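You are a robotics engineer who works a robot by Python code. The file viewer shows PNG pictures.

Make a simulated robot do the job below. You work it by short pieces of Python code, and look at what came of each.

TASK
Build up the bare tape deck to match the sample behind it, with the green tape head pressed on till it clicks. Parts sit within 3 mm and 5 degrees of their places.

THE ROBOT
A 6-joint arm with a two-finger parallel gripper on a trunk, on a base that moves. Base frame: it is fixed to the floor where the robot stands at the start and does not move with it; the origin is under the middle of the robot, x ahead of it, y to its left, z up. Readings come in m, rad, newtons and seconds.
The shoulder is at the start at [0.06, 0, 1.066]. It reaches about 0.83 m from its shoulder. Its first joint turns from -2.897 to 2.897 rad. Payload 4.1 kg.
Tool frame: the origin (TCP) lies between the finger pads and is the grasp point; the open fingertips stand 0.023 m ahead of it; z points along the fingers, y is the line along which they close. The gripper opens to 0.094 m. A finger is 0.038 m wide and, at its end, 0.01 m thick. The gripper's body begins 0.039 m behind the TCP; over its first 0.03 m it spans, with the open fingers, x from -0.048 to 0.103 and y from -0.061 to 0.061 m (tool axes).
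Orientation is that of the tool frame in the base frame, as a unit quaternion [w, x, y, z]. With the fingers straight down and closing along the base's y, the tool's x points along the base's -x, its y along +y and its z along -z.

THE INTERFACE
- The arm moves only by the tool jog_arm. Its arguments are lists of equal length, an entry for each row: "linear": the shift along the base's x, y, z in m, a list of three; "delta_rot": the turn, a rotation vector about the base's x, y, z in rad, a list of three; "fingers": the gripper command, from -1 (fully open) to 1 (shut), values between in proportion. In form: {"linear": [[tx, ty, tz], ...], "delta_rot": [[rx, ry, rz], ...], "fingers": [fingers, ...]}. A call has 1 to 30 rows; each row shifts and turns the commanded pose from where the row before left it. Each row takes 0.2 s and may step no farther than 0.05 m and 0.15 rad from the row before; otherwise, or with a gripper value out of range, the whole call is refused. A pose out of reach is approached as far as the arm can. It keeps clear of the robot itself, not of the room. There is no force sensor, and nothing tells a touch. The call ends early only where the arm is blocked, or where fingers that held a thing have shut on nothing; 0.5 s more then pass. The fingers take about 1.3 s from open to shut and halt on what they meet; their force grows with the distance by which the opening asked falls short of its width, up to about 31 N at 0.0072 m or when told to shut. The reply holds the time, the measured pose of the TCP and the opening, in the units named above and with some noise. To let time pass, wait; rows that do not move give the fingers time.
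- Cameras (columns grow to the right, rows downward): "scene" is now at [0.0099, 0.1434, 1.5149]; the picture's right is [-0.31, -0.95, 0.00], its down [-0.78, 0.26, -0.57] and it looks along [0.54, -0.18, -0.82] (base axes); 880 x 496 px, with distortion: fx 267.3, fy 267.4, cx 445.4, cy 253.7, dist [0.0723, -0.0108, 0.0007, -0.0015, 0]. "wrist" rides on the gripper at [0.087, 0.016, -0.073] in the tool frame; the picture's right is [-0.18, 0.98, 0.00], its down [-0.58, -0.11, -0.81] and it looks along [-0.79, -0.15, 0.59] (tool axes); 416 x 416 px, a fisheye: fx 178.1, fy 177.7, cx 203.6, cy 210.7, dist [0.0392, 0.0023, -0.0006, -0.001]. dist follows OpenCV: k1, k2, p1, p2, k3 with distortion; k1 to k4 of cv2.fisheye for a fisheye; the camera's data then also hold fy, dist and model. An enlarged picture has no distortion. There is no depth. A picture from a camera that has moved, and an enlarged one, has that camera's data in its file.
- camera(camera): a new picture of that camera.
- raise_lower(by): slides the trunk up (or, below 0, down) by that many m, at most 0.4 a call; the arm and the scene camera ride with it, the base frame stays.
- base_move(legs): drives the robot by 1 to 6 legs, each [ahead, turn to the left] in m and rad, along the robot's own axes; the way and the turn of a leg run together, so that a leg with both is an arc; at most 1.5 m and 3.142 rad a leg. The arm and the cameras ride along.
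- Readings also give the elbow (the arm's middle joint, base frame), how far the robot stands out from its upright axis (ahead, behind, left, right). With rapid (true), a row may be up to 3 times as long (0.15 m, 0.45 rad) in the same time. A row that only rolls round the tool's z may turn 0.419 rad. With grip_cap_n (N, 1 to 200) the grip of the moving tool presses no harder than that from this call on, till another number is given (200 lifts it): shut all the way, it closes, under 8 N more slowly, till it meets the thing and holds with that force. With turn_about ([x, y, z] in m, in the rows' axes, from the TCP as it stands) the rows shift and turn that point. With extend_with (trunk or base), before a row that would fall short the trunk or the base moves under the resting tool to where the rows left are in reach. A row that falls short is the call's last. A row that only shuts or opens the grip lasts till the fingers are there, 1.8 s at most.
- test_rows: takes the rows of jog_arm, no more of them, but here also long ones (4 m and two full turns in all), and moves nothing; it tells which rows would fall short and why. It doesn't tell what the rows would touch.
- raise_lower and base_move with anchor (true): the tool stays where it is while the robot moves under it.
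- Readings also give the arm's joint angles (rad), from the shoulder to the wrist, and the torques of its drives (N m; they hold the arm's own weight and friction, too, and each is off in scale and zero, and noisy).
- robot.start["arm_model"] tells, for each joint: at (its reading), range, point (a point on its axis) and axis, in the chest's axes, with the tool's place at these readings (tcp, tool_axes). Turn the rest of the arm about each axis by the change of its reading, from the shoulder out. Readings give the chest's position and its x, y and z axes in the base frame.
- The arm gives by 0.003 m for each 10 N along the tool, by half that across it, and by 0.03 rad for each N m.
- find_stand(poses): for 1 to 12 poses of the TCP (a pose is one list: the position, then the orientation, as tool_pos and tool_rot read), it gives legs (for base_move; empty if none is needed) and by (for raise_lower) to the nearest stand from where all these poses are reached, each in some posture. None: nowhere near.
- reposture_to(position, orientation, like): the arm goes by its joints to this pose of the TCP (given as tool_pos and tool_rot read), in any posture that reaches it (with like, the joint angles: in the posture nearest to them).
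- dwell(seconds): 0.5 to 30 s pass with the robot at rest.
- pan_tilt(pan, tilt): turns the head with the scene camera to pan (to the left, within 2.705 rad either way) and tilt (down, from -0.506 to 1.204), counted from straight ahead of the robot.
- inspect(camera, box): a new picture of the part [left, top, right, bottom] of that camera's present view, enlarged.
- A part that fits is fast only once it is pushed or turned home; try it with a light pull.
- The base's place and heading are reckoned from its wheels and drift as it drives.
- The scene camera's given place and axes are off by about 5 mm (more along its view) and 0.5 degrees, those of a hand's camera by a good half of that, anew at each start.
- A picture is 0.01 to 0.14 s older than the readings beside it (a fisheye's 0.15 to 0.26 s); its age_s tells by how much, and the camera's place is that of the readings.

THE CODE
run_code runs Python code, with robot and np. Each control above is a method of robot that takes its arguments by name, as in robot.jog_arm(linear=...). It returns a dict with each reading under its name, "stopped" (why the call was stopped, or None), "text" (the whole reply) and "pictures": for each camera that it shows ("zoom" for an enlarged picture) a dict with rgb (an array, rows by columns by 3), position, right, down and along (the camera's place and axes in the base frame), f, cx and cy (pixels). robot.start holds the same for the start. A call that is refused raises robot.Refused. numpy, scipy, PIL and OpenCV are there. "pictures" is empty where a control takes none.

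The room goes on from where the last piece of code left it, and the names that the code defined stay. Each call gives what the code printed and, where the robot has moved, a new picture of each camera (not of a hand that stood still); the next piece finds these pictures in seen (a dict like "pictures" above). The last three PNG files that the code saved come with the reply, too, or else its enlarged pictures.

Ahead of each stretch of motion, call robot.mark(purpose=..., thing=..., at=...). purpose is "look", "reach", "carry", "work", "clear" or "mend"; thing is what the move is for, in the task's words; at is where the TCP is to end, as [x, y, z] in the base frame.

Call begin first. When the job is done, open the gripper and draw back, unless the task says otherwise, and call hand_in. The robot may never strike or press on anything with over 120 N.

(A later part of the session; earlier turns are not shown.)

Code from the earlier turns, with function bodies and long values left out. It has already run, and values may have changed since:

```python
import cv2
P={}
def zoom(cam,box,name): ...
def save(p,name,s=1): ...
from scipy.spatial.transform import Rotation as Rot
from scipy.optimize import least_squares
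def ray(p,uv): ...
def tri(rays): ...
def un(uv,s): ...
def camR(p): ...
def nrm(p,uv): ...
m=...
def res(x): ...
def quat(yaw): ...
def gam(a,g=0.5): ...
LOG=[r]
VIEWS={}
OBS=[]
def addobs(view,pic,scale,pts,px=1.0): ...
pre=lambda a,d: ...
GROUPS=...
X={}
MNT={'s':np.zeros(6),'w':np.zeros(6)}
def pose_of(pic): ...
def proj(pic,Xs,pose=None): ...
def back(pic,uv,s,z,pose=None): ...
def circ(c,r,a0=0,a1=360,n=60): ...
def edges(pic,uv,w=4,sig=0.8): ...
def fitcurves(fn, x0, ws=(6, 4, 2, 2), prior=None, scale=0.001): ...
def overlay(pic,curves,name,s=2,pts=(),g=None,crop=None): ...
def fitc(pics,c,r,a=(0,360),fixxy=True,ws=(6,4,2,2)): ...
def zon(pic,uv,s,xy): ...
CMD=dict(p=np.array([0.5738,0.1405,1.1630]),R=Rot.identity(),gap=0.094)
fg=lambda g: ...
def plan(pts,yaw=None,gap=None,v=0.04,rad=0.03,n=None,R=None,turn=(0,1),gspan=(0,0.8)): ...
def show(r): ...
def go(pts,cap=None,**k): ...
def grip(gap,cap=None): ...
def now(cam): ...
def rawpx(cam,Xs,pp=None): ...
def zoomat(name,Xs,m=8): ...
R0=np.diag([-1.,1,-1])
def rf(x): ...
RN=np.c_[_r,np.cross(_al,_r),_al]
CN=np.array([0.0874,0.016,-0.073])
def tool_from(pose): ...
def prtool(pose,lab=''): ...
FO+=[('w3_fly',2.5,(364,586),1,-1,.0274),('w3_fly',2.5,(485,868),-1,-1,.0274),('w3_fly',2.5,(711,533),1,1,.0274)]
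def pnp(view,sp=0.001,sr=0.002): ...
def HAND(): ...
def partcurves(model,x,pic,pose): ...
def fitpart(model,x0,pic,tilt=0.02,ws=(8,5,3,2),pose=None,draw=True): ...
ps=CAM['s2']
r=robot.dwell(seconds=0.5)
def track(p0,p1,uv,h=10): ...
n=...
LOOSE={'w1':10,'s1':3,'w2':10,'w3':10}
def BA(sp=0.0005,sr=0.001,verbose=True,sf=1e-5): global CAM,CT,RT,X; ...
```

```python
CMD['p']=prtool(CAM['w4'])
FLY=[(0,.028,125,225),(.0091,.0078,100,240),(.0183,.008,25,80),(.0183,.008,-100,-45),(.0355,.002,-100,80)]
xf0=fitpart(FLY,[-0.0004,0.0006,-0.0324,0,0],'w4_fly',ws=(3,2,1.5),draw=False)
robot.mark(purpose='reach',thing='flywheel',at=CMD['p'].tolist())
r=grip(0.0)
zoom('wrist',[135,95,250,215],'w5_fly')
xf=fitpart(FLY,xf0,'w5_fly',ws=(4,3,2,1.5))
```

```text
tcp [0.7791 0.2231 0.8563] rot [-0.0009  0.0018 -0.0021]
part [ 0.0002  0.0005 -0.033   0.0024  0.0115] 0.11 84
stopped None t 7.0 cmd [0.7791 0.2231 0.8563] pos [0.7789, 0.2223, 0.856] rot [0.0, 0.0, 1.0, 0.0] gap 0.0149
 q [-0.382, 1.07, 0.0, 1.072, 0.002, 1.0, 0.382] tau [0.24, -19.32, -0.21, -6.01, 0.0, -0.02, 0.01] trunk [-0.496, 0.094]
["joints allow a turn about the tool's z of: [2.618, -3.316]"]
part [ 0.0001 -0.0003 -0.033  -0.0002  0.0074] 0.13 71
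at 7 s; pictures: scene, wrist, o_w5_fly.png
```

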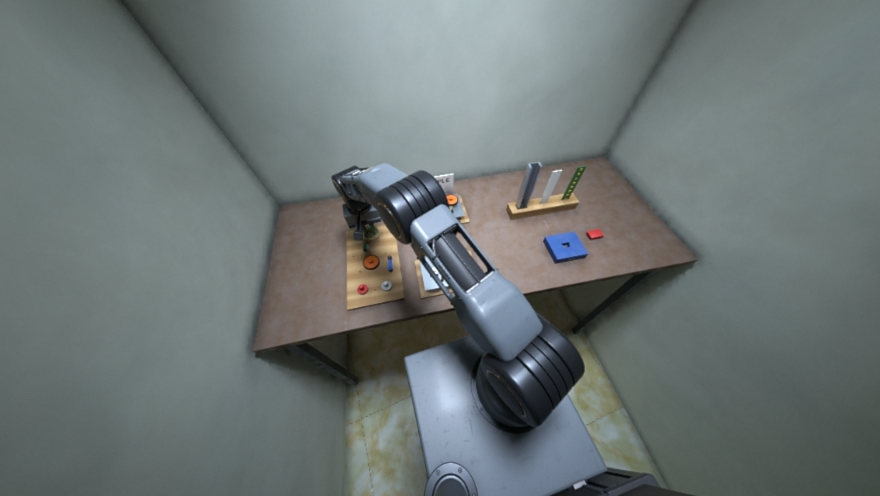

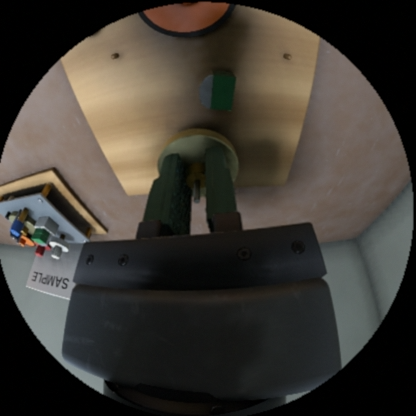

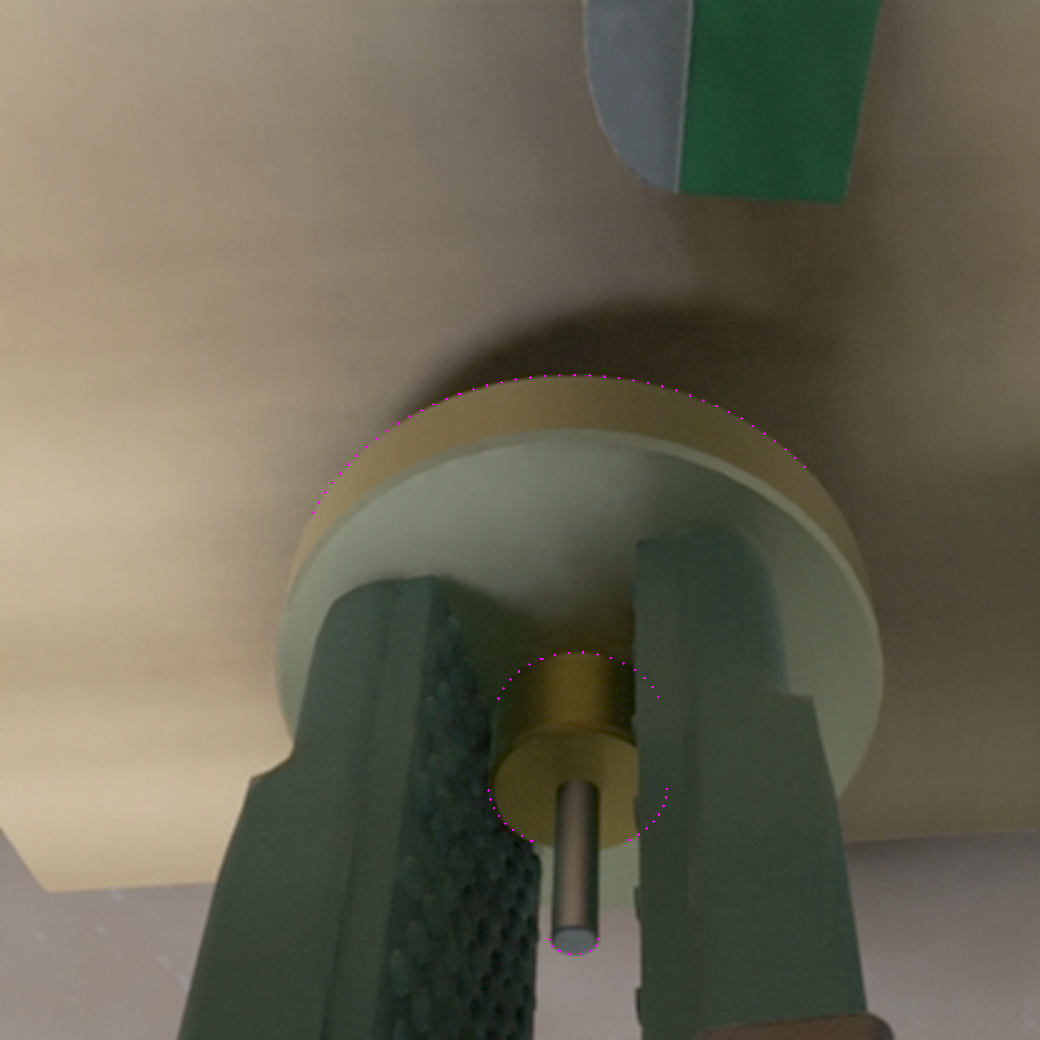

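```python
def go(pts,cap=None,hold=0,**k):
    rows,end=plan(pts,**k)
    for i in range(hold): rows['linear'].append([0,0,0]);rows['delta_rot'].append([0,0,0]);rows['fingers'].append(rows['fingers'][-1])
    t=robot.test_rows(**rows)['text']
    if 'every row is in reach' not in t: raise Exception(t)
    if cap: rows['grip_cap_n']=cap
    r=robot.jog_arm(**rows);CMD.update(end);LOG.append(r);r['cmd']=dict(CMD);show(r);return r
def up(z): return [CMD['p'][0],CMD['p'][1],z]
T=[0.5594,0.0136,0.905]
robot.mark(purpose='carry',thing='flywheel',at=T)
r=go([up(0.935),[T[0],T[1],0.94],T],v=0.036,rad=0.04,hold=2)
prtool(now('wrist')[1],'given')
zoom('wrist',[135,95,250,215],'w6_fly')
FLY=[(0,.028,115,225),(.0091,.0078,140,210),(.0355,.002,-100,80),(.0083,.028,30,80),(.0083,.028,245,262)]
xf=fitpart(FLY,xf,'w5_fly',ws=(3,2,1.5),draw=False);xf=fitpart(FLY,xf,'w6_fly',ws=(4,3,2,1.5))
```

```text
stopped None t 10.9 cmd [0.5594 0.0136 0.905 ] pos [0.5594, 0.0141, 0.9038] rot [-0.001, 0.0, 1.0, -0.001] gap 0.0149
 q [-0.04, 0.309, 0.0, 2.302, -0.002, 0.534, 0.042] tau [-0.01, -11.82, -0.12, -4.83, -0.08, -0.05, 0.05] trunk [-0.496, 0.094]
["joints allow a turn about the tool's z of: [2.967, -2.967]"]
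given tcp [0.5597 0.0151 0.9046] rot [-0.0022  0.001  -0.0023]
part [ 0.0001 -0.0002 -0.033   0.0011  0.0067] 0.13 84
part [ 0.0002 -0.0002 -0.033  -0.0001  0.0026] 0.12 86
at 11 s; pictures: scene, wrist, o_w6_fly.png
```

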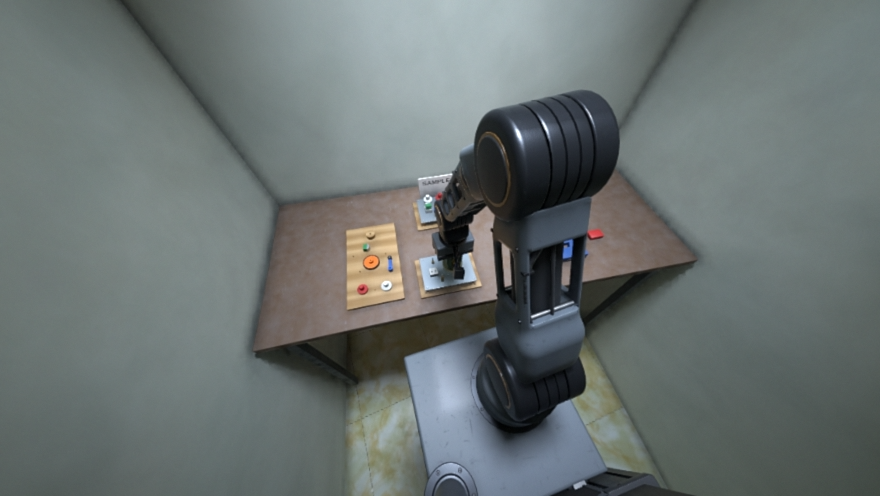

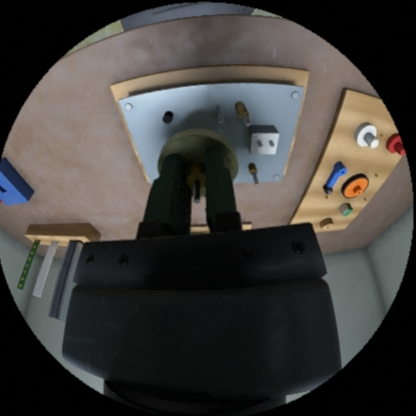

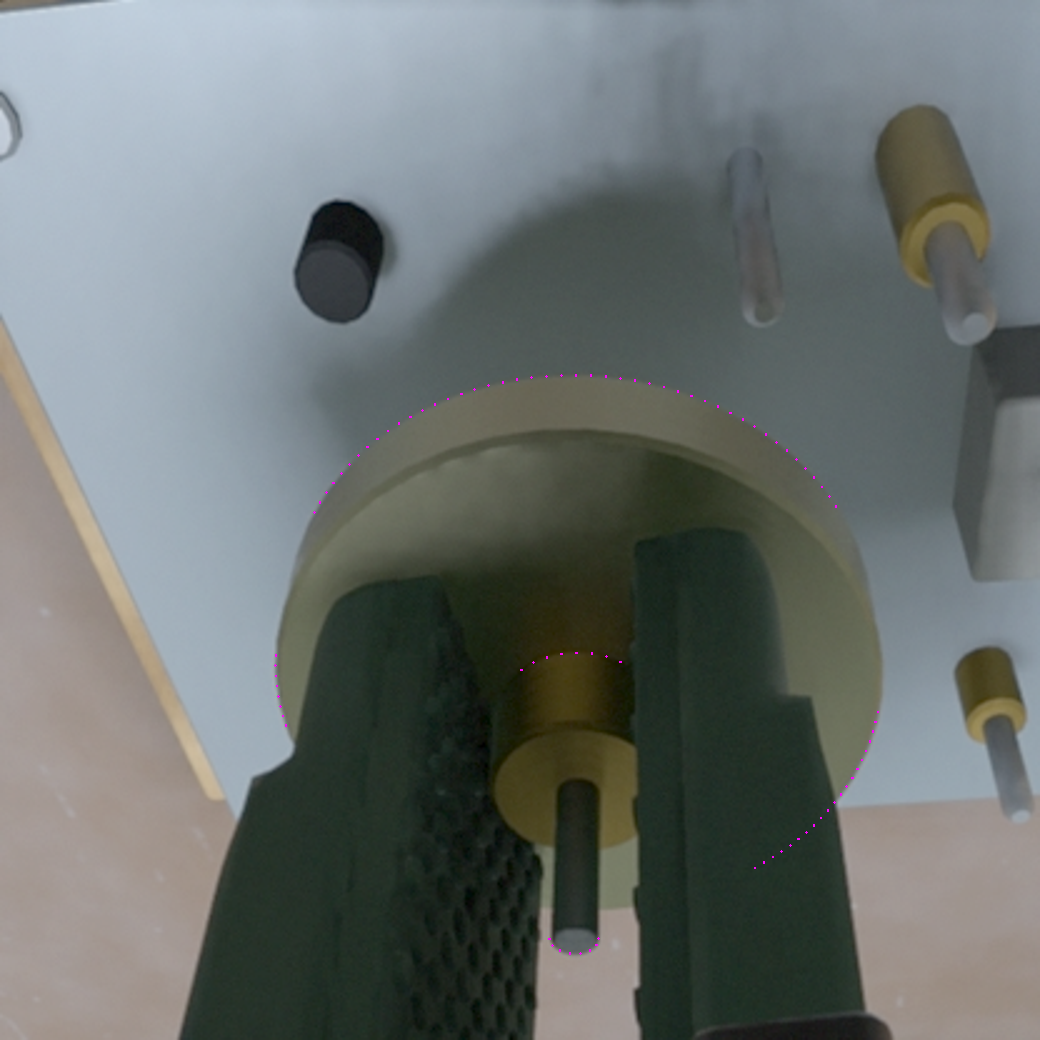

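```python
def pv(pic,ks,s=2.5,g=None): 
    uv=proj(pic,[X[k] for k in ks]);print(pic,{k:tuple(np.round((u+.5)*s-.5,1).tolist()) for k,u in zip(ks,uv)});save(P[pic]['rgb'] if g is None else gam(P[pic]['rgb'],g),pic,s)
ks=['rFL','cFL','pL','pS','h1','h2','pW','rBL','cBL'];zoomat('w6_L',[X[k] for k in ks],5);pv('w6_L',ks)
ks=['rFR','cFR'];zoom('wrist',[112,90,178,130],'w6_R');pv('w6_R',ks)
ks=['bL','bLr','bO','gA','gB','gC','gD'];zoom('wrist',[315,160,372,232],'w6_b');pv('w6_b',ks)
```

```text
w6_L {'rFL': (770.7, 208.4), 'cFL': (885.9, 86.8), 'pL': (321.3, 547.2), 'pS': (127.8, 534.9), 'h1': (505.3, 707.7), 'h2': (412.3, 715.3), 'pW': (370.6, 1005.7), 'rBL': (519.3, 953.2), 'cBL': (551.5, 975.8)}
w6_R {'rFR': (305.5, 471.9), 'cFR': (124.1, 319.2)}
w6_b {'bL': (437.2, 267.0), 'bLr': (206.7, 509.5), 'bO': (700.9, 492.2), 'gA': (586.4, 700.5), 'gB': (510.9, 698.5), 'gC': (404.7, 772.4), 'gD': (475.5, 774.4)}
at 11 s; pictures: w6_L.png, w6_R.png, w6_b.png
```

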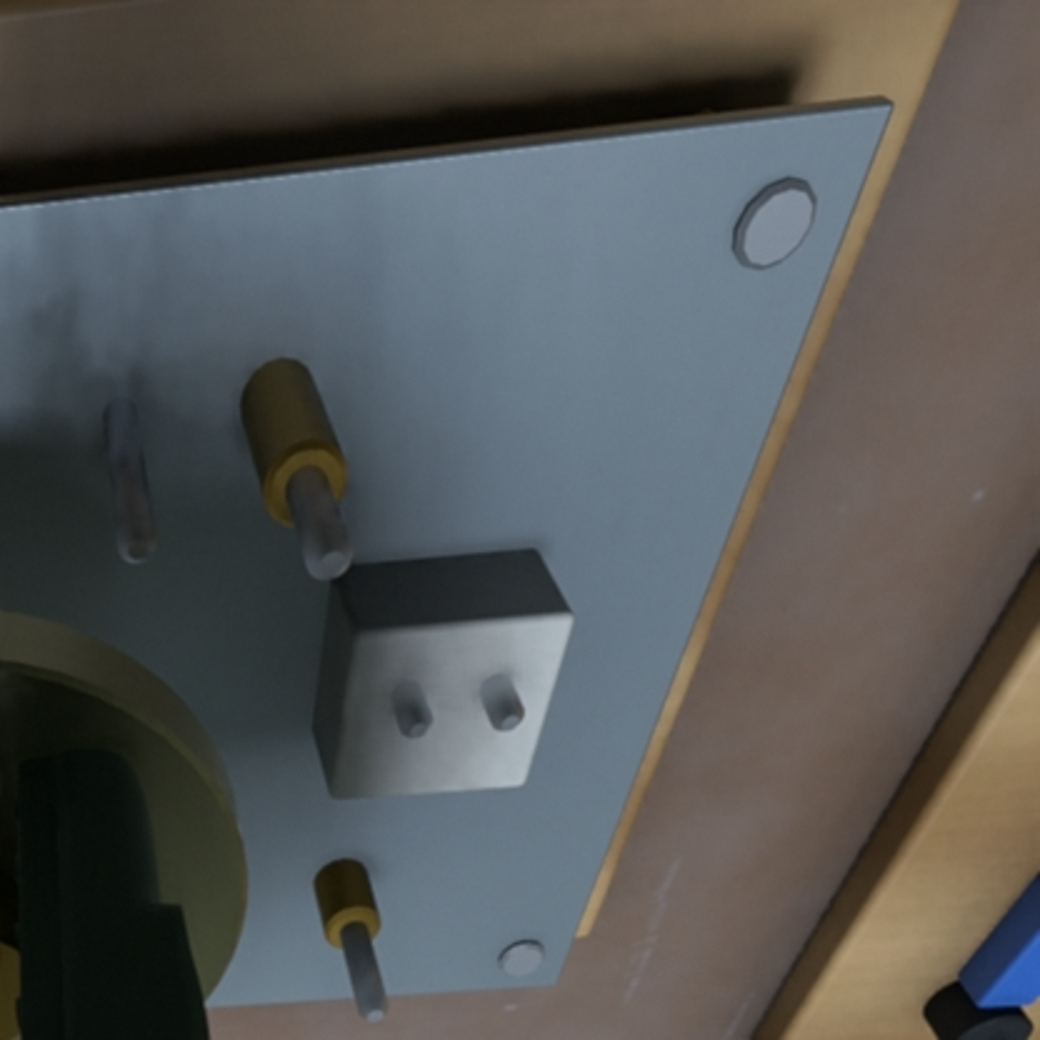

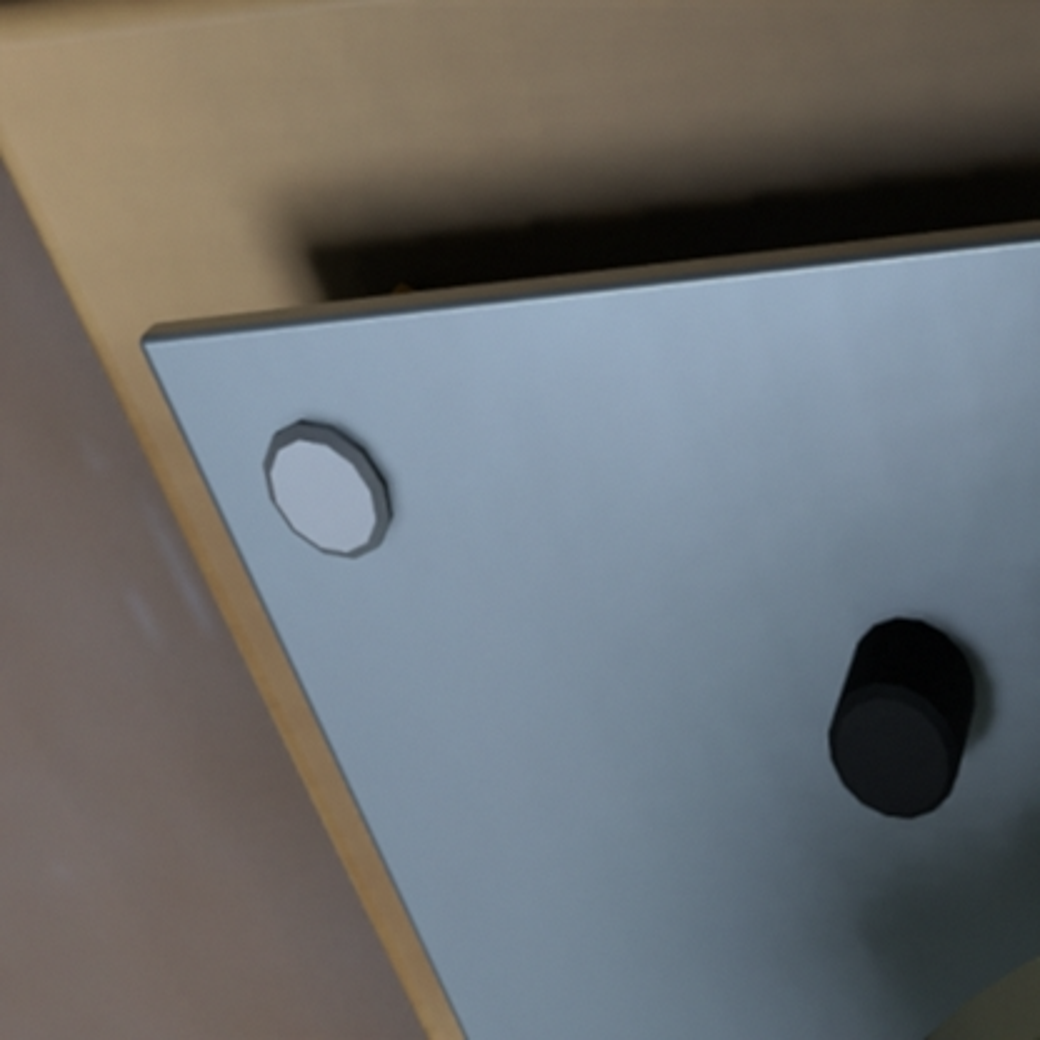

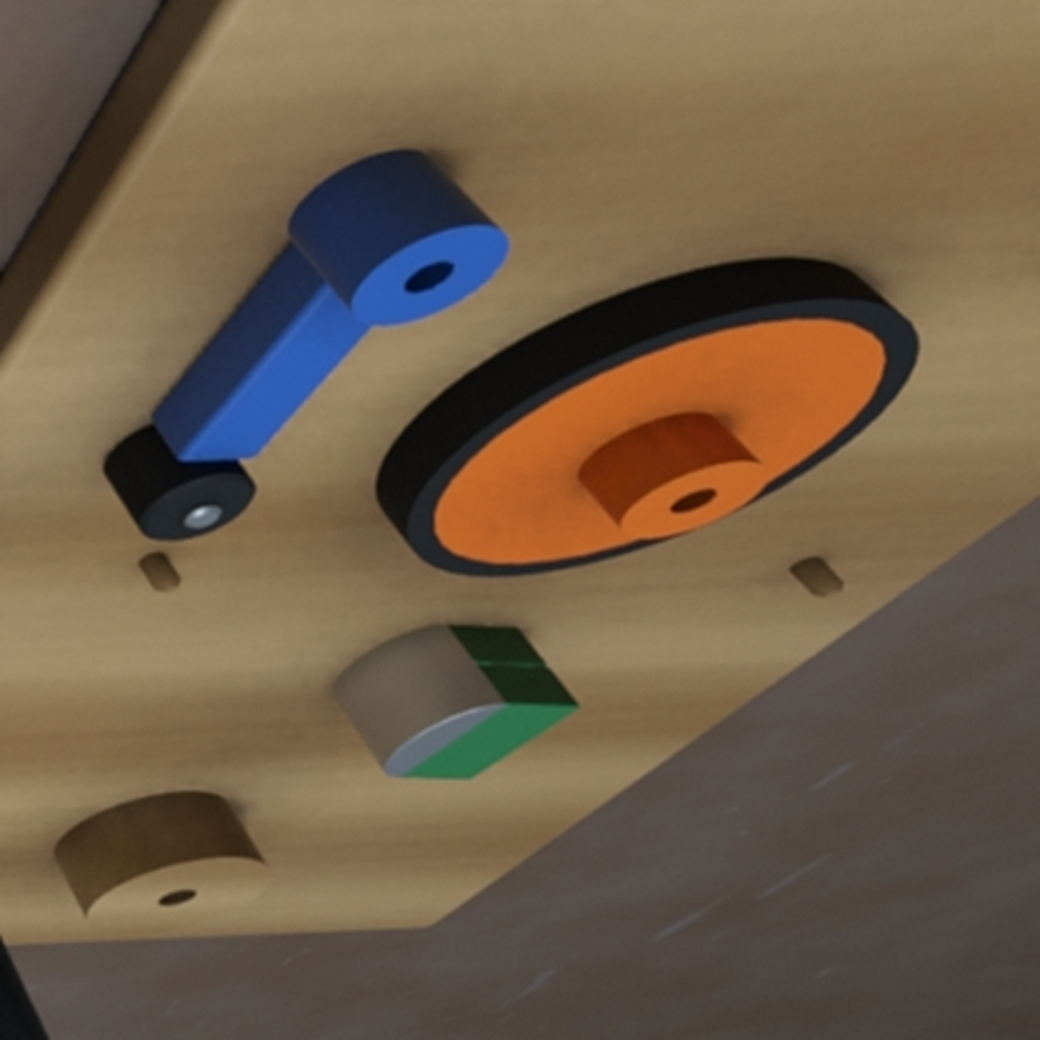

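```python
addobs('w6','w6_L',2.5,dict(rFL=(777,227),cFL=(891,106),pL=(332,562),pS=(138,549),h1=(511,718),h2=(418,727),pW=(375,1014),rBL=(522,961),cBL=(554,984),kFL=(575,613),kFR=(355,629),kBR=(333,798),kBL=(524,785)),1.3)
addobs('w6','w6_R',2.5,dict(rFR=(322,496),cFR=(143,344),m=(890,755)),2)
addobs('w6','w6_b',2.5,dict(bL=(429,276.5),bLr=(202,517),bO=(693,500.5),gA=(579,706),gB=(504,704),gC=(402,777),gD=(471,778)),1.5)
addobs('s0','s_deck',1.5,dict(m=(789,377)),2);addobs('w0','w_deck',2,dict(m=(256,424)),2);addobs('s1','s1_deck',1.5,dict(m=(881,428)),2);addobs('w1','w1_deck',2.5,dict(m=(404,549)),2)
BA(sp=0.0007);t=prtool(CAM['w6'])
def inworld(view,ph):
    Rt,t=tool_from(CAM[view]);return t+Rt@R0@np.array(ph)
xf=fitpart(FLY[:3]+[(.0083,.028,55,80),(.0083,.028,245,262)],xf,'w6_fly',ws=(3,2,1.5),draw=False)
print('flywheel bottom',inworld('w6',xf[:3]),'bush',X['bush'])
Rt,t4=tool_from(CAM['w4']);print('before grasp in hand',R0@Rt.T@(X['bcap']-[0,0,.0355]-t4), fitpart(FLY[:3],xf0,'w4_fly',ws=(3,2,1.5),draw=False))
zoom('scene',[420,245,480,292],'s6_deck');save(gam(P['s6_deck']['rgb'],.7),'s6_deck',1.5)
zoom('scene',[355,226,385,243],'s6_h');save(gam(P['s6_h']['rgb'],.7),'s6_h',1)
```

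```text
cost 130.2298272668413 n 562 rms 0.6256945747028367
mount s [-0.0052 -0.0106 -0.0037 -0.0077  0.0034  0.0012] [0.0012 0.0017 0.0018 0.0014 0.001  0.0016]
mount w [-0.0001 -0.0012  0.0028  0.004   0.0017  0.009 ] [0.001  0.0017 0.0014 0.0002 0.0002 0.0006]
odo [0.0013 0.0013 0.0004] f [-0.  0.] [0. 0.] fing [ 0.0008 -0.001 ] CT [ 0.0786  0.0185 -0.069 ] deck 0.15135935078695573 0.10924825614177672
s0 [ 0.0003  0.0001 -0.0001 -0.     -0.0001 -0.0001]
w0 [-0.0012 -0.0007  0.      0.0001  0.0002 -0.0003]
s1 [-0.0007 -0.     -0.0006  0.0002  0.0011  0.0002]
w1 [ 0.0007  0.0031 -0.0004  0.0047  0.0002 -0.0014]
w2 [-0.0014  0.0015 -0.0006 -0.0006  0.0002  0.001 ]
s2 [ 0.     -0.      0.0004  0.      0.0002  0.0001]
w3 [-0.0005  0.0006  0.0004 -0.0003 -0.0003  0.004 ]
w4 [ 0.     -0.0003 -0.0007  0.0004  0.      0.0004]
w6 [ 0.0014 -0.0002  0.001  -0.0005 -0.0003 -0.0001]
SLr [ 0.797  -0.0389  0.8645]; SR [ 0.8446 -0.0348  0.8656]; SW [0.8485 0.0074 0.8658]; ScBL [0.8783 0.0427 0.8298]; ScBR [ 0.8639 -0.1073  0.8297]; ScFL [0.7691 0.0537 0.8298]; ScFR [ 0.7547 -0.0966  0.8297]; Scap [ 0.8059 -0.0397  0.8671]; SgBL [0.8172 0.0251 0.8622]; SgBR [0.8152 0.0054 0.8623]; SgFL [0.8052 0.0267 0.8622]; SgFR [0.8037 0.007  0.8622]; SpL [ 0.7826 -0.0015  0.866 ]; SpO [ 0.8227 -0.0687  0.8607]; SpS [ 0.7811 -0.018   0.86  ]; SrBL [0.8693 0.0364 0.8319]; SrFL [0.7761 0.0454 0.8319]; SrFR [ 0.763  -0.0898  0.832 ]; bL [0.6307 0.1876 0.8246]; bLr [0.6705 0.1821 0.8235]; bO [0.6738 0.2385 0.8275]; bR [0.5892 0.2759 0.8343]; bW [0.5784 0.2092 0.8343]; bcap [0.7789 0.2239 0.8604]; bg1 [0.5802 0.2428 0.8159]; bg2 [0.6533 0.276  0.8159]; bg3 [0.7146 0.2881 0.8159]; bush [0.56   0.014  0.8316]; cBL [0.6321 0.0969 0.8297]; cBR [ 0.6176 -0.0535  0.8297]; cFL [0.5234 0.1076 0.8297]; cFR [ 0.5089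 -0.0431  0.8297]; gA [0.7234 0.2549 0.8263]; gB [0.7208 0.2436 0.8263]; gC [0.7397 0.239  0.8264]; gD [0.7425 0.2505 0.8263]; h1 [0.5648 0.0749 0.8529]; h2 [0.5639 0.0648 0.8529]; kBL [0.5793 0.0801 0.8458]; kBR [0.5769 0.057  0.8458]; kFL [0.5579 0.0823 0.8458]; kFR [0.5555 0.0589 0.8458]; m [ 0.5341 -0.0057  0.8403]; pL [0.5368 0.0524 0.866 ]; pO [ 0.5771 -0.015   0.8607]; pR [0.5987 0.0191 0.859 ]; pS [0.5353 0.0357 0.86  ]; pW [0.6029 0.0613 0.8589]; rBL [0.6237 0.0901 0.832 ]; rBR [ 0.6106 -0.0451  0.832 ]; rFL [0.5301 0.0992 0.832 ]; rFR [ 0.5172 -0.0362  0.832 ]
 tcp [0.5592 0.015  0.9045] rot [-0.0008  0.0008 -0.0012]
part [ 0.0002 -0.0002 -0.033  -0.0002  0.0003] 0.1 82
flywheel bottom [0.5594 0.0147 0.8716] bush [0.56   0.014  0.8316]
part [ 0.0002  0.0005 -0.0331  0.0046  0.0148] 0.09 64
before grasp in hand [-0.0005  0.0007 -0.0319] [ 0.0002  0.0005 -0.0331  0.0046  0.0148]
at 11 s; pictures: s6_deck.png, s6_h.png
```

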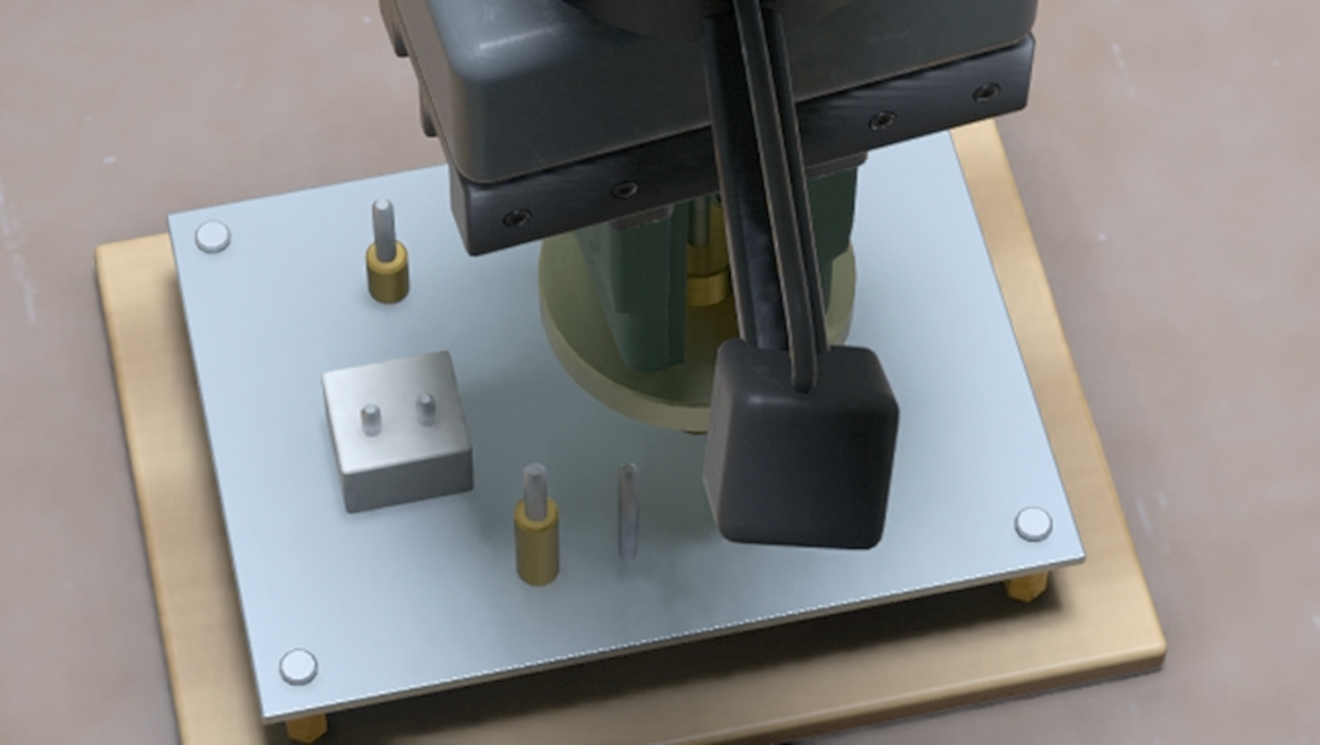

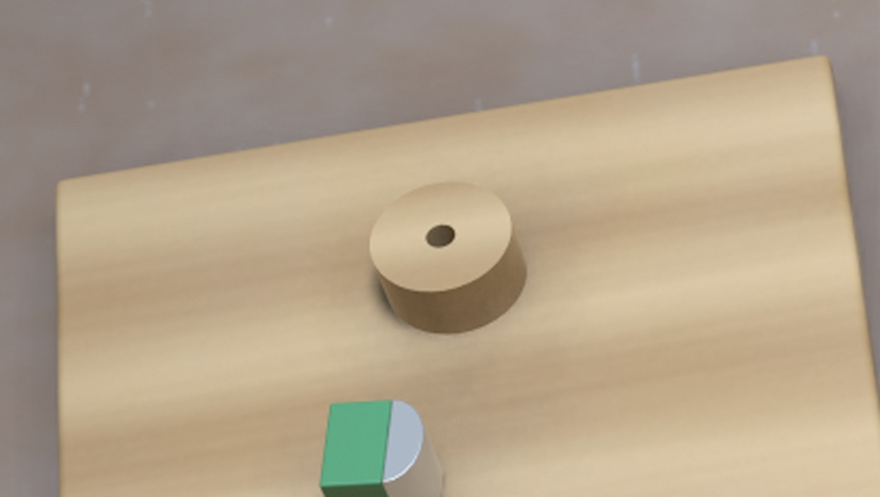

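```python
addobs('s6','s6_deck',1.5,dict(rBL=(212,235),rFL=(298,665),rFR=(1033,523),cBL=(167,215),cFL=(263,717),cFR=(1084,556),pW=(382,205),pL=(534,470),pS=(628,468),h1=(370,411),h2=(425,400)))
pnp('s6')
f=X['bcap'];pp=['w2_fly','w3_fly','w1_b2','w4_fly','s1_b2']
for z,r_,a in ((-.0355,.028,(125,235)),(-.0266,.0078,(125,235))):
    c=fitc(pp,f+[0,0,z],r_,a,ws=(2,1.5,1.5),fixxy=False);print('   d',c[:3]-f, c[3]*1000)
def scaled(M,k): return [(z*k,r*k,a,b) for z,r,a,b in M]
M1=FLY[:3]+[(.0083,.028,55,80),(.0083,.028,245,262)];M2=[(0,.028,90,160),(.0083,.028,45,65),(.0083,.028,255,275)]
x,m,n=fitcurves(lambda x:partcurves(scaled(M1,1+x[5]),x,'w6_fly',CAM['w6'])+partcurves(scaled(M2,1+x[5]),x,'s6_deck',CAM['s6']),np.r_[inworld('w6',xf[:3]),0,0,0],(3,2,1.5),prior=lambda x:x[3:5]/0.01)
print(x,m,n)
overlay('s6_deck',[c[1] for c in partcurves(scaled(M2,1+x[5]),x,'s6_deck',CAM['s6'])],'o1',1.5,g=.7)
c=fitc(['s_deck','s1_deck','w_deck','w1_deck'],X['bush'],0.0023,fixxy=False,ws=(2,2,1.5));print(c*1000)
c=fitc(['s_deck','s1_deck','w_deck','w1_deck'],X['bush'],0.006,fixxy=False,ws=(2,2,1.5));print(c*1000)
```

```text
s6 [-0.0004 -0.     -0.0001  0.      0.0006 -0.    ] rms 0.4600775057321715 1.053146775994239
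 tcp [0.2437 0.1364 1.4289] rot [-2.0582  0.5101  2.1919]
[0.779  0.2238 0.8248 0.0279] 0.19 299
   d [ 0.0001 -0.     -0.0356] 27.877838876477135
[0.7789 0.2238 0.8339 0.0078] 0.23 299
   d [ 0.     -0.     -0.0265] 7.811749538063648
Traceback (most recent call last):
  File "code27", line 8, in <module>
    x,m,n=fitcurves(lambda x:partcurves(scaled(M1,1+x[5]),x,'w6_fly',CAM['w6'])+partcurves(scaled(M2,1+x[5]),x,'s6_deck',CAM['s6']),np.r_[inworld('w6',xf[:3]),0,0,0],(3,2,1.5),prior=lambda x:x[3:5]/0.01)
          ~~~~~~~~~^^^^^^^^^^^^^^^^^^^^^^^^^^^^^^^^^^^^^^^^^^^^^^^^^^^^^^^^^^^^^^^^^^^^^^^^^^^^^^^^^^^^^^^^^^^^^^^^^^^^^^^^^^^^^^^^^^^^^^^^^^^^^^^^^^^^^^^^^^^^^^^^^^^^^^^^^^^^^^^^^^^^^^^^^^^^^^^^^^^^^^^^
  File "code12", line 34, in fitcurves
    s=least_squares(res,x,loss='cauchy',f_scale=0.5,x_scale=scale);x=s.x
  File "code12", line 31, in res
    r=[(((uv-e)*n).sum(1))[ok] for (pic,uv),(e,n,ok) in zip(fn(x),E)]
          ~~^~
ValueError: operands could not be broadcast together with shapes (47,2) (46,2)
at 11 s; pictures: none, as the robot has not moved
```

```python
def partcurves(model,x,pic,pose):
    R=Rot.from_rotvec([x[3],x[4],0]).as_matrix();k=1+x[5] if len(x)>5 else 1
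    return [(pic,proj(pic,k*circ([0,0,z],r,a0,a1,max(8,int(abs(a1-a0)*r*15)))@R.T+x[:3],pose)) for z,r,a0,a1 in model]
x,m,n=fitcurves(lambda x:partcurves(M1,x,'w6_fly',CAM['w6'])+partcurves(M2,x,'s6_deck',CAM['s6']),np.r_[inworld('w6',xf[:3]),0,0,0],(3,2,1.5),prior=lambda x:x[3:5]/0.01)
print(x*1000,m,n)
overlay('s6_deck',[c[1] for c in partcurves(M2,x,'s6_deck',CAM['s6'])],'o1',1.5,g=.7)
c=fitc(['s_deck','s1_deck','w_deck','w1_deck'],X['bush'],0.0023,fixxy=False,ws=(2,2,1.5));print(c*1000)
c=fitc(['s_deck','s1_deck','w_deck','w1_deck'],X['bush'],0.006,fixxy=False,ws=(2,2,1.5));print(c*1000)
```

```text
[561.4184  14.2171 868.9186  -2.2387  -1.185   26.0605] 0.16901291464080476 114
[0.56   0.014  0.8316 0.002 ] 0.21 240
[560.0103  14.0477 831.5735   2.0141]
[0.56   0.014  0.831  0.0062] 0.23 240
[559.9691  14.048  830.9645   6.1519]
at 11 s; pictures: o1.png
```

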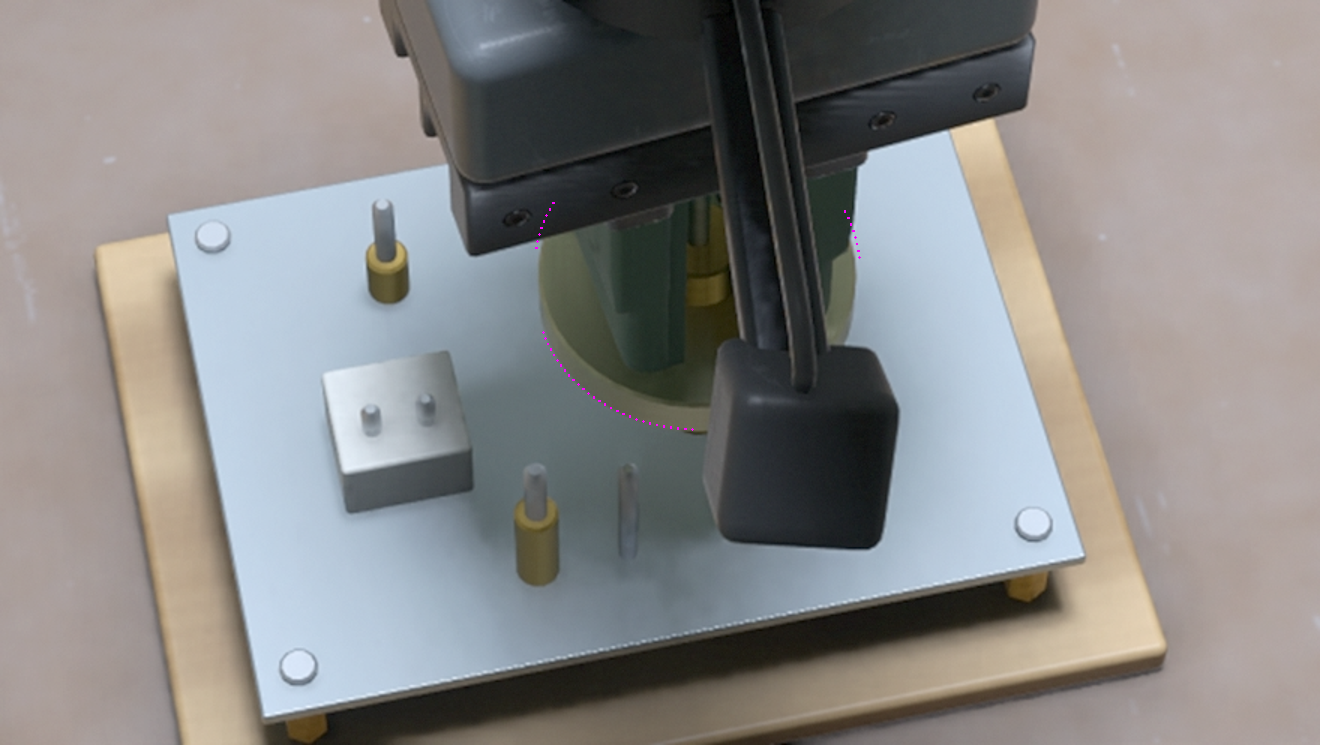

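```python
M2=[(0,.028,80,160),(0,.028,225,245)]
for pr in (1,1e-4):
    x,m,n=fitcurves(lambda x:partcurves(M1,x,'w6_fly',CAM['w6'])+partcurves(M2,x,'s6_deck',CAM['s6']),np.r_[inworld('w6',xf[:3]),0,0,0],(3,2,1.5),prior=lambda x:np.r_[x[3:5]/0.01,(x[5]+0.0043)/pr])
    print(x*1000,m,n)
FLY=scaled(M1,.9957);xf=fitpart(FLY,xf,'w6_fly',ws=(3,2,1.5),draw=False);print(inworld('w6',xf[:3])*1000,X['bush']*1000)
```

```text
[561.0815  14.2998 869.3332  -2.3879  -0.4399  21.8582] 0.19081688077786818 117
[561.0523  14.3077 869.369   -2.3735  -0.3594  21.4927] 0.19395559367840412 117
part [-0.0002 -0.0001 -0.0325 -0.0002  0.0003] 0.1 82
[559.0188  14.8034 872.0014] [560.0074  14.0136 831.6411]
at 11 s; pictures: none, as the robot has not moved
```

```python
xw=np.r_[inworld('w6',xf[:3]),0,0]
for pic,uv in partcurves(scaled(M2,.9957),xw,'s6_deck',CAM['s6']):
    e,n_,ok=edges(pic,uv,3);print('scene resid px',np.round(((e-uv)*n_).sum(1)[ok][::3],1))
REF={}
def addref(pic,ks):
    v=pic.split('_')[0];p=P[pic]
    for k in ks:
        m=[o[2] for o in OBS if o[:2]==(v,k)][0];REF.setdefault(k,[]).append((pic,m*p['f']+[p['cx'],p['cy']]))
addref('w6_L',['rFL','cFL','pL','pS','h1','h2','pW','rBL','cBL','kFL','kBL','kFR']);addref('w6_R',['rFR','cFR','m'])
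addref('w6_b',['bL','bLr','bO','gA','gB','gD'])
def match(pic,k,half=None,srch=16):
    half=half or (0.0045 if k[0] in 'rmc' else 0.003)
    R,c=pose_of(pic);d=X[k]-c;dist=np.linalg.norm(d);d/=dist
    rp,ruv=max(REF[k],key=lambda r:(lambda e:e@d/np.linalg.norm(e))(X[k]-pose_of(r[0])[1]))
    u0=proj(pic,X[k])[0];p=P[pic];h=int(np.clip(np.abs(proj(pic,circ(X[k],half,n=12))-u0).max(),6,45))
    H,W=p['rgb'].shape[:2]
    if not(h<u0[0]<W-h and h<u0[1]<H-h): return None
    g=np.stack(np.meshgrid(np.arange(-h,h+1),np.arange(-h,h+1)),-1).reshape(-1,2)+u0
    D=np.c_[(g-[p['cx'],p['cy']])/p['f'],np.ones(len(g))]@R.T;Wp=c+D*((X[k][2]-c[2])/D[:,2:])
    q=(proj(rp,Wp)-proj(rp,X[k])+ruv).reshape(2*h+1,2*h+1,2).astype(np.float32)
    f_=lambda a:np.sqrt(a.astype(np.float32))
    T_=cv2.remap(f_(P[rp]['rgb']),q[...,0],q[...,1],cv2.INTER_CUBIC,borderMode=cv2.BORDER_REPLICATE)
    n=h+srch;gg=(np.stack(np.meshgrid(np.arange(-n,n+1),np.arange(-n,n+1)),-1)+u0).astype(np.float32)
    I=cv2.remap(f_(p['rgb']),gg[...,0],gg[...,1],cv2.INTER_CUBIC,borderMode=cv2.BORDER_REPLICATE)
    S=cv2.matchTemplate(I,T_,cv2.TM_CCOEFF_NORMED);j,i=np.unravel_index(S.argmax(),S.shape)
    if not(0<i<2*srch and 0<j<2*srch): return None
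    sub=lambda a,b,c:0.5*(a-c)/(a-2*b+c)
    return u0+[i-srch+sub(*S[j,i-1:i+2]),j-srch+sub(*S[j-1:j+2,i])],S.max(),dist
def pnp(view,sp=0.001,sr=0.002):
    v=VIEWS[view];m=MNT[view[0]];R_=v['R']@Rot.from_rotvec(m[:3]).as_matrix();c_=v['c']+v['R']@m[3:]
    while True:
        ob=[o for o in OBS if o[0]==view and o[1] in X]
        def res(x):
            R=Rot.from_rotvec(x[:3]).as_matrix()@R_;q=(np.array([X[o[1]] for o in ob])-c_-x[3:])@R
            return np.r_[x[:3]/sr,x[3:]/sp,((q[:,:2]/q[:,2:]-[o[2] for o in ob])/np.array([o[3] for o in ob])[:,None]).ravel()]
        s=least_squares(res,np.zeros(6),x_scale=.001,loss='soft_l1',f_scale=2);e=np.abs(s.fun[6:].reshape(-1,2)).max(1)
        if e.max()<2.8 or len(ob)<4: break
        k=ob[e.argmax()][1];print('drop',k,round(e.max(),1),end='; ');OBS[:]=[o for o in OBS if o[:2]!=(view,k)]
    CAM[view]=(Rot.from_rotvec(s.x[:3]).as_matrix()@R_,c_+s.x[3:]);print(view,s.x,'rms',round(s.fun[6:].std(),2),[o[1] for o in ob]);return prtool(CAM[view])
def locate(view,groups,thr=0.75):
    for i,ks in enumerate(groups):
        pic=f'{view}_g{i}';zoomat(pic,[X[k] for k in ks],12);pts={}
        for k in ks:
            m=match(pic,k)
            if m and m[1]>thr: pts[k]=m[0]
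        addobs(view,pic,1,pts,0.6)
    return pnp(view)
CMD['p']=prtool(CAM['w6'])
d=X['bush']+[0,0,0.017]-inworld('w6',xf[:3]);T=(CMD['p']+d).tolist();print(d)
robot.mark(purpose='carry',thing='flywheel',at=T)
r=go([T],v=0.012,hold=2)
locate('w7',[['rFL','cFL'],['pL','pS','h1','h2','kFL'],['pW','rBL','cBL'],['rFR','cFR','m']])
zoom('wrist',[135,95,250,215],'w7_fly');xf=fitpart(FLY,xf,'w7_fly',ws=(3,2,1.5));print('offset mm',(inworld('w7',xf[:3])-X['bush'])*1000)
```

```text
scene resid px [-1.8 -2.  -2.  -2.  -2.  -1.9 -1.8 -1.9 -1.5 -1.7 -1. ]
scene resid px [0.9 1.1]
 tcp [0.5592 0.015  0.9045] rot [-0.0008  0.0008 -0.0012]
[ 0.001  -0.0008 -0.0234]
stopped None t 12.0 cmd [0.5602 0.0142 0.8812] pos [0.5616, 0.0142, 0.8807] rot [-0.001, 0.0, 1.0, -0.001] gap 0.0149
 q [-0.037, 0.379, 0.0, 2.3, -0.002, 0.464, 0.038] tau [0.29, -12.33, -0.21, -4.45, -0.03, 0.08, 0.04] trunk [-0.496, 0.094]
["joints allow a turn about the tool's z of: [2.967, -2.967]"]
drop cFR 11.2; w7 [ 0.0001  0.0009 -0.001  -0.0007  0.0002  0.0004] rms 1.06 ['rFL', 'h1', 'h2', 'kFL', 'pW', 'rBL', 'cBL', 'rFR', 'm']
 tcp [0.5598 0.0143 0.881 ] rot [-0.0008  0.0024 -0.0012]
part [-0.0002 -0.0001 -0.0325 -0.0011 -0.0023] 0.09 78
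offset mm [-0.4846  0.1354 16.8935]
at 12 s; pictures: scene, wrist, o_w7_fly.png
```

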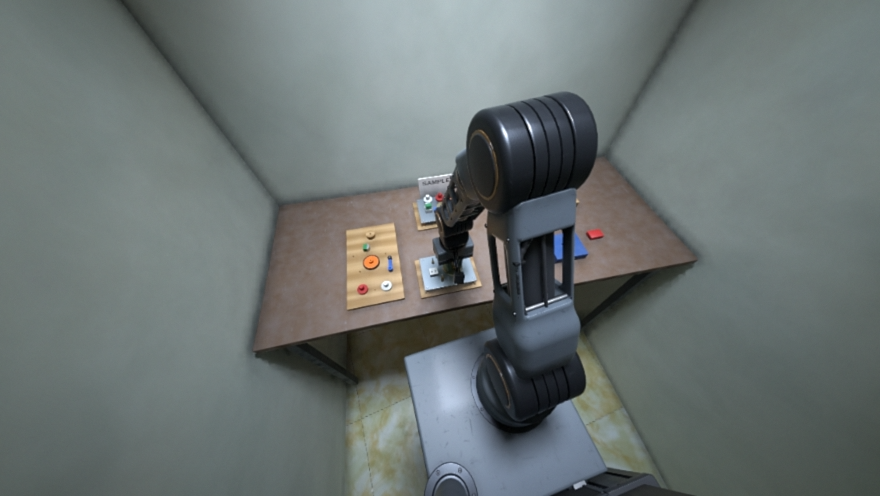

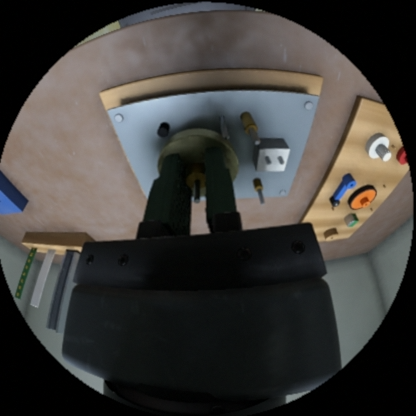

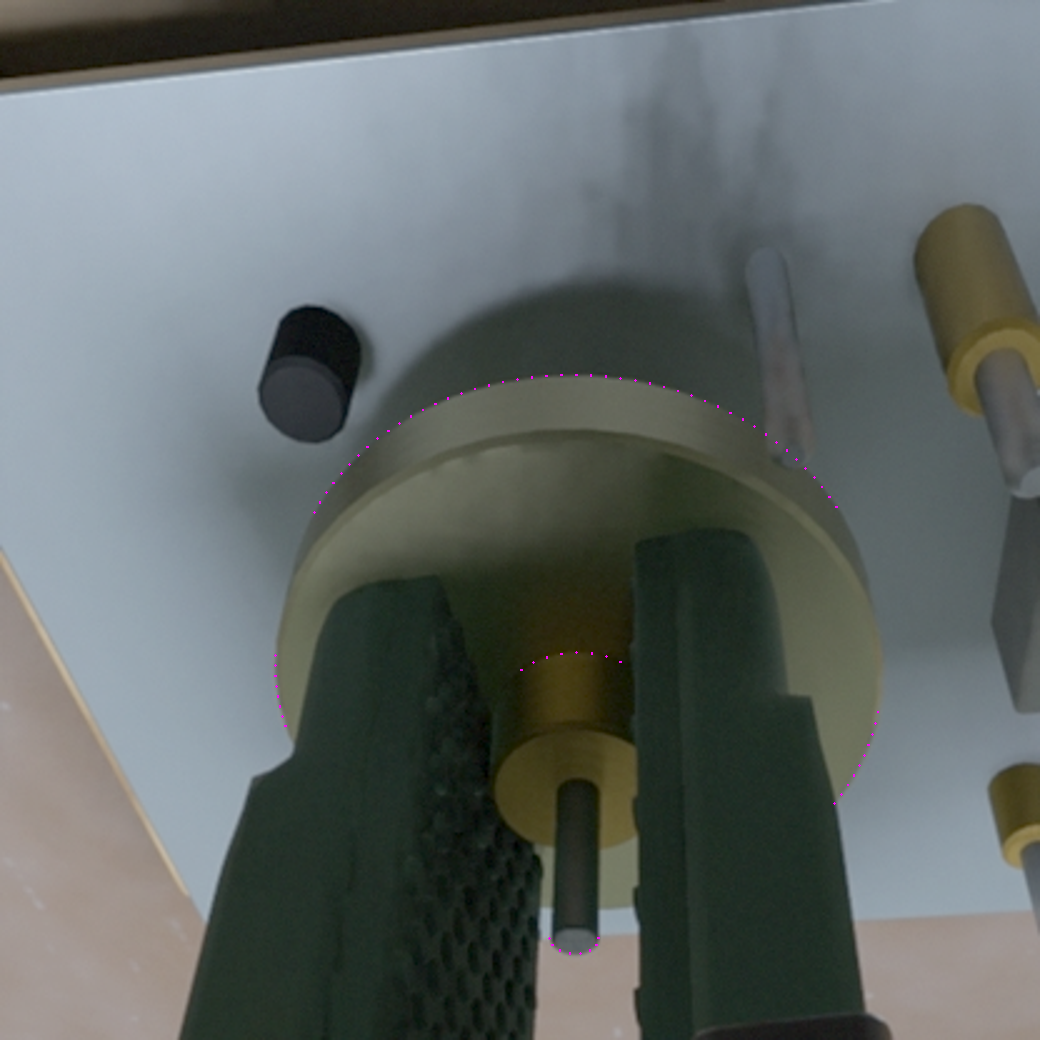

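```python
CMD['p']=prtool(CAM['w7'])
T=(CMD['p']+[0.0004,-0.0001,-0.0169]).tolist()
robot.mark(purpose='carry',thing='flywheel',at=T)
r=go([[T[0],T[1],T[2]+0.015],T],v=0.005,hold=1)
locate('w8',[['rFL','cFL'],['h1','h2','kFL'],['pW','rBL','cBL'],['rFR','m']])
zoom('wrist',[135,95,250,215],'w8_fly');xf=fitpart(FLY,xf,'w8_fly',ws=(3,2,1.5));print('offset mm',(inworld('w8',xf[:3])-X['bush'])*1000)
```

```text
tcp [0.5598 0.0143 0.881 ] rot [-0.0008  0.0024 -0.0012]
stopped None t 13.5 cmd [0.5602 0.0142 0.8641] pos [0.5602, 0.0128, 0.863] rot [-0.001, 0.0, 1.0, -0.001] gap 0.0149
 q [-0.037, 0.433, 0.0, 2.295, -0.002, 0.415, 0.04] tau [0.35, -11.94, -0.21, -4.31, 0.07, 0.08, -0.01] trunk [-0.496, 0.094]
["joints allow a turn about the tool's z of: [2.967, -2.967]"]
drop cBL 5.4; drop h1 4.2; w8 [ 0.0025 -0.0015  0.0005 -0.0014 -0.0005  0.0015] rms 0.67 ['rFL', 'h2', 'kFL', 'pW', 'rBL', 'rFR', 'm']
 tcp [0.5602 0.0143 0.8652] rot [ 0.0004  0.0012 -0.0005]
part [-0.0002 -0.0001 -0.0323 -0.0021 -0.008 ] 0.17 71
offset mm [-0.0738  0.1551  1.2764]
at 14 s; pictures: scene, wrist, o_w8_fly.png
```

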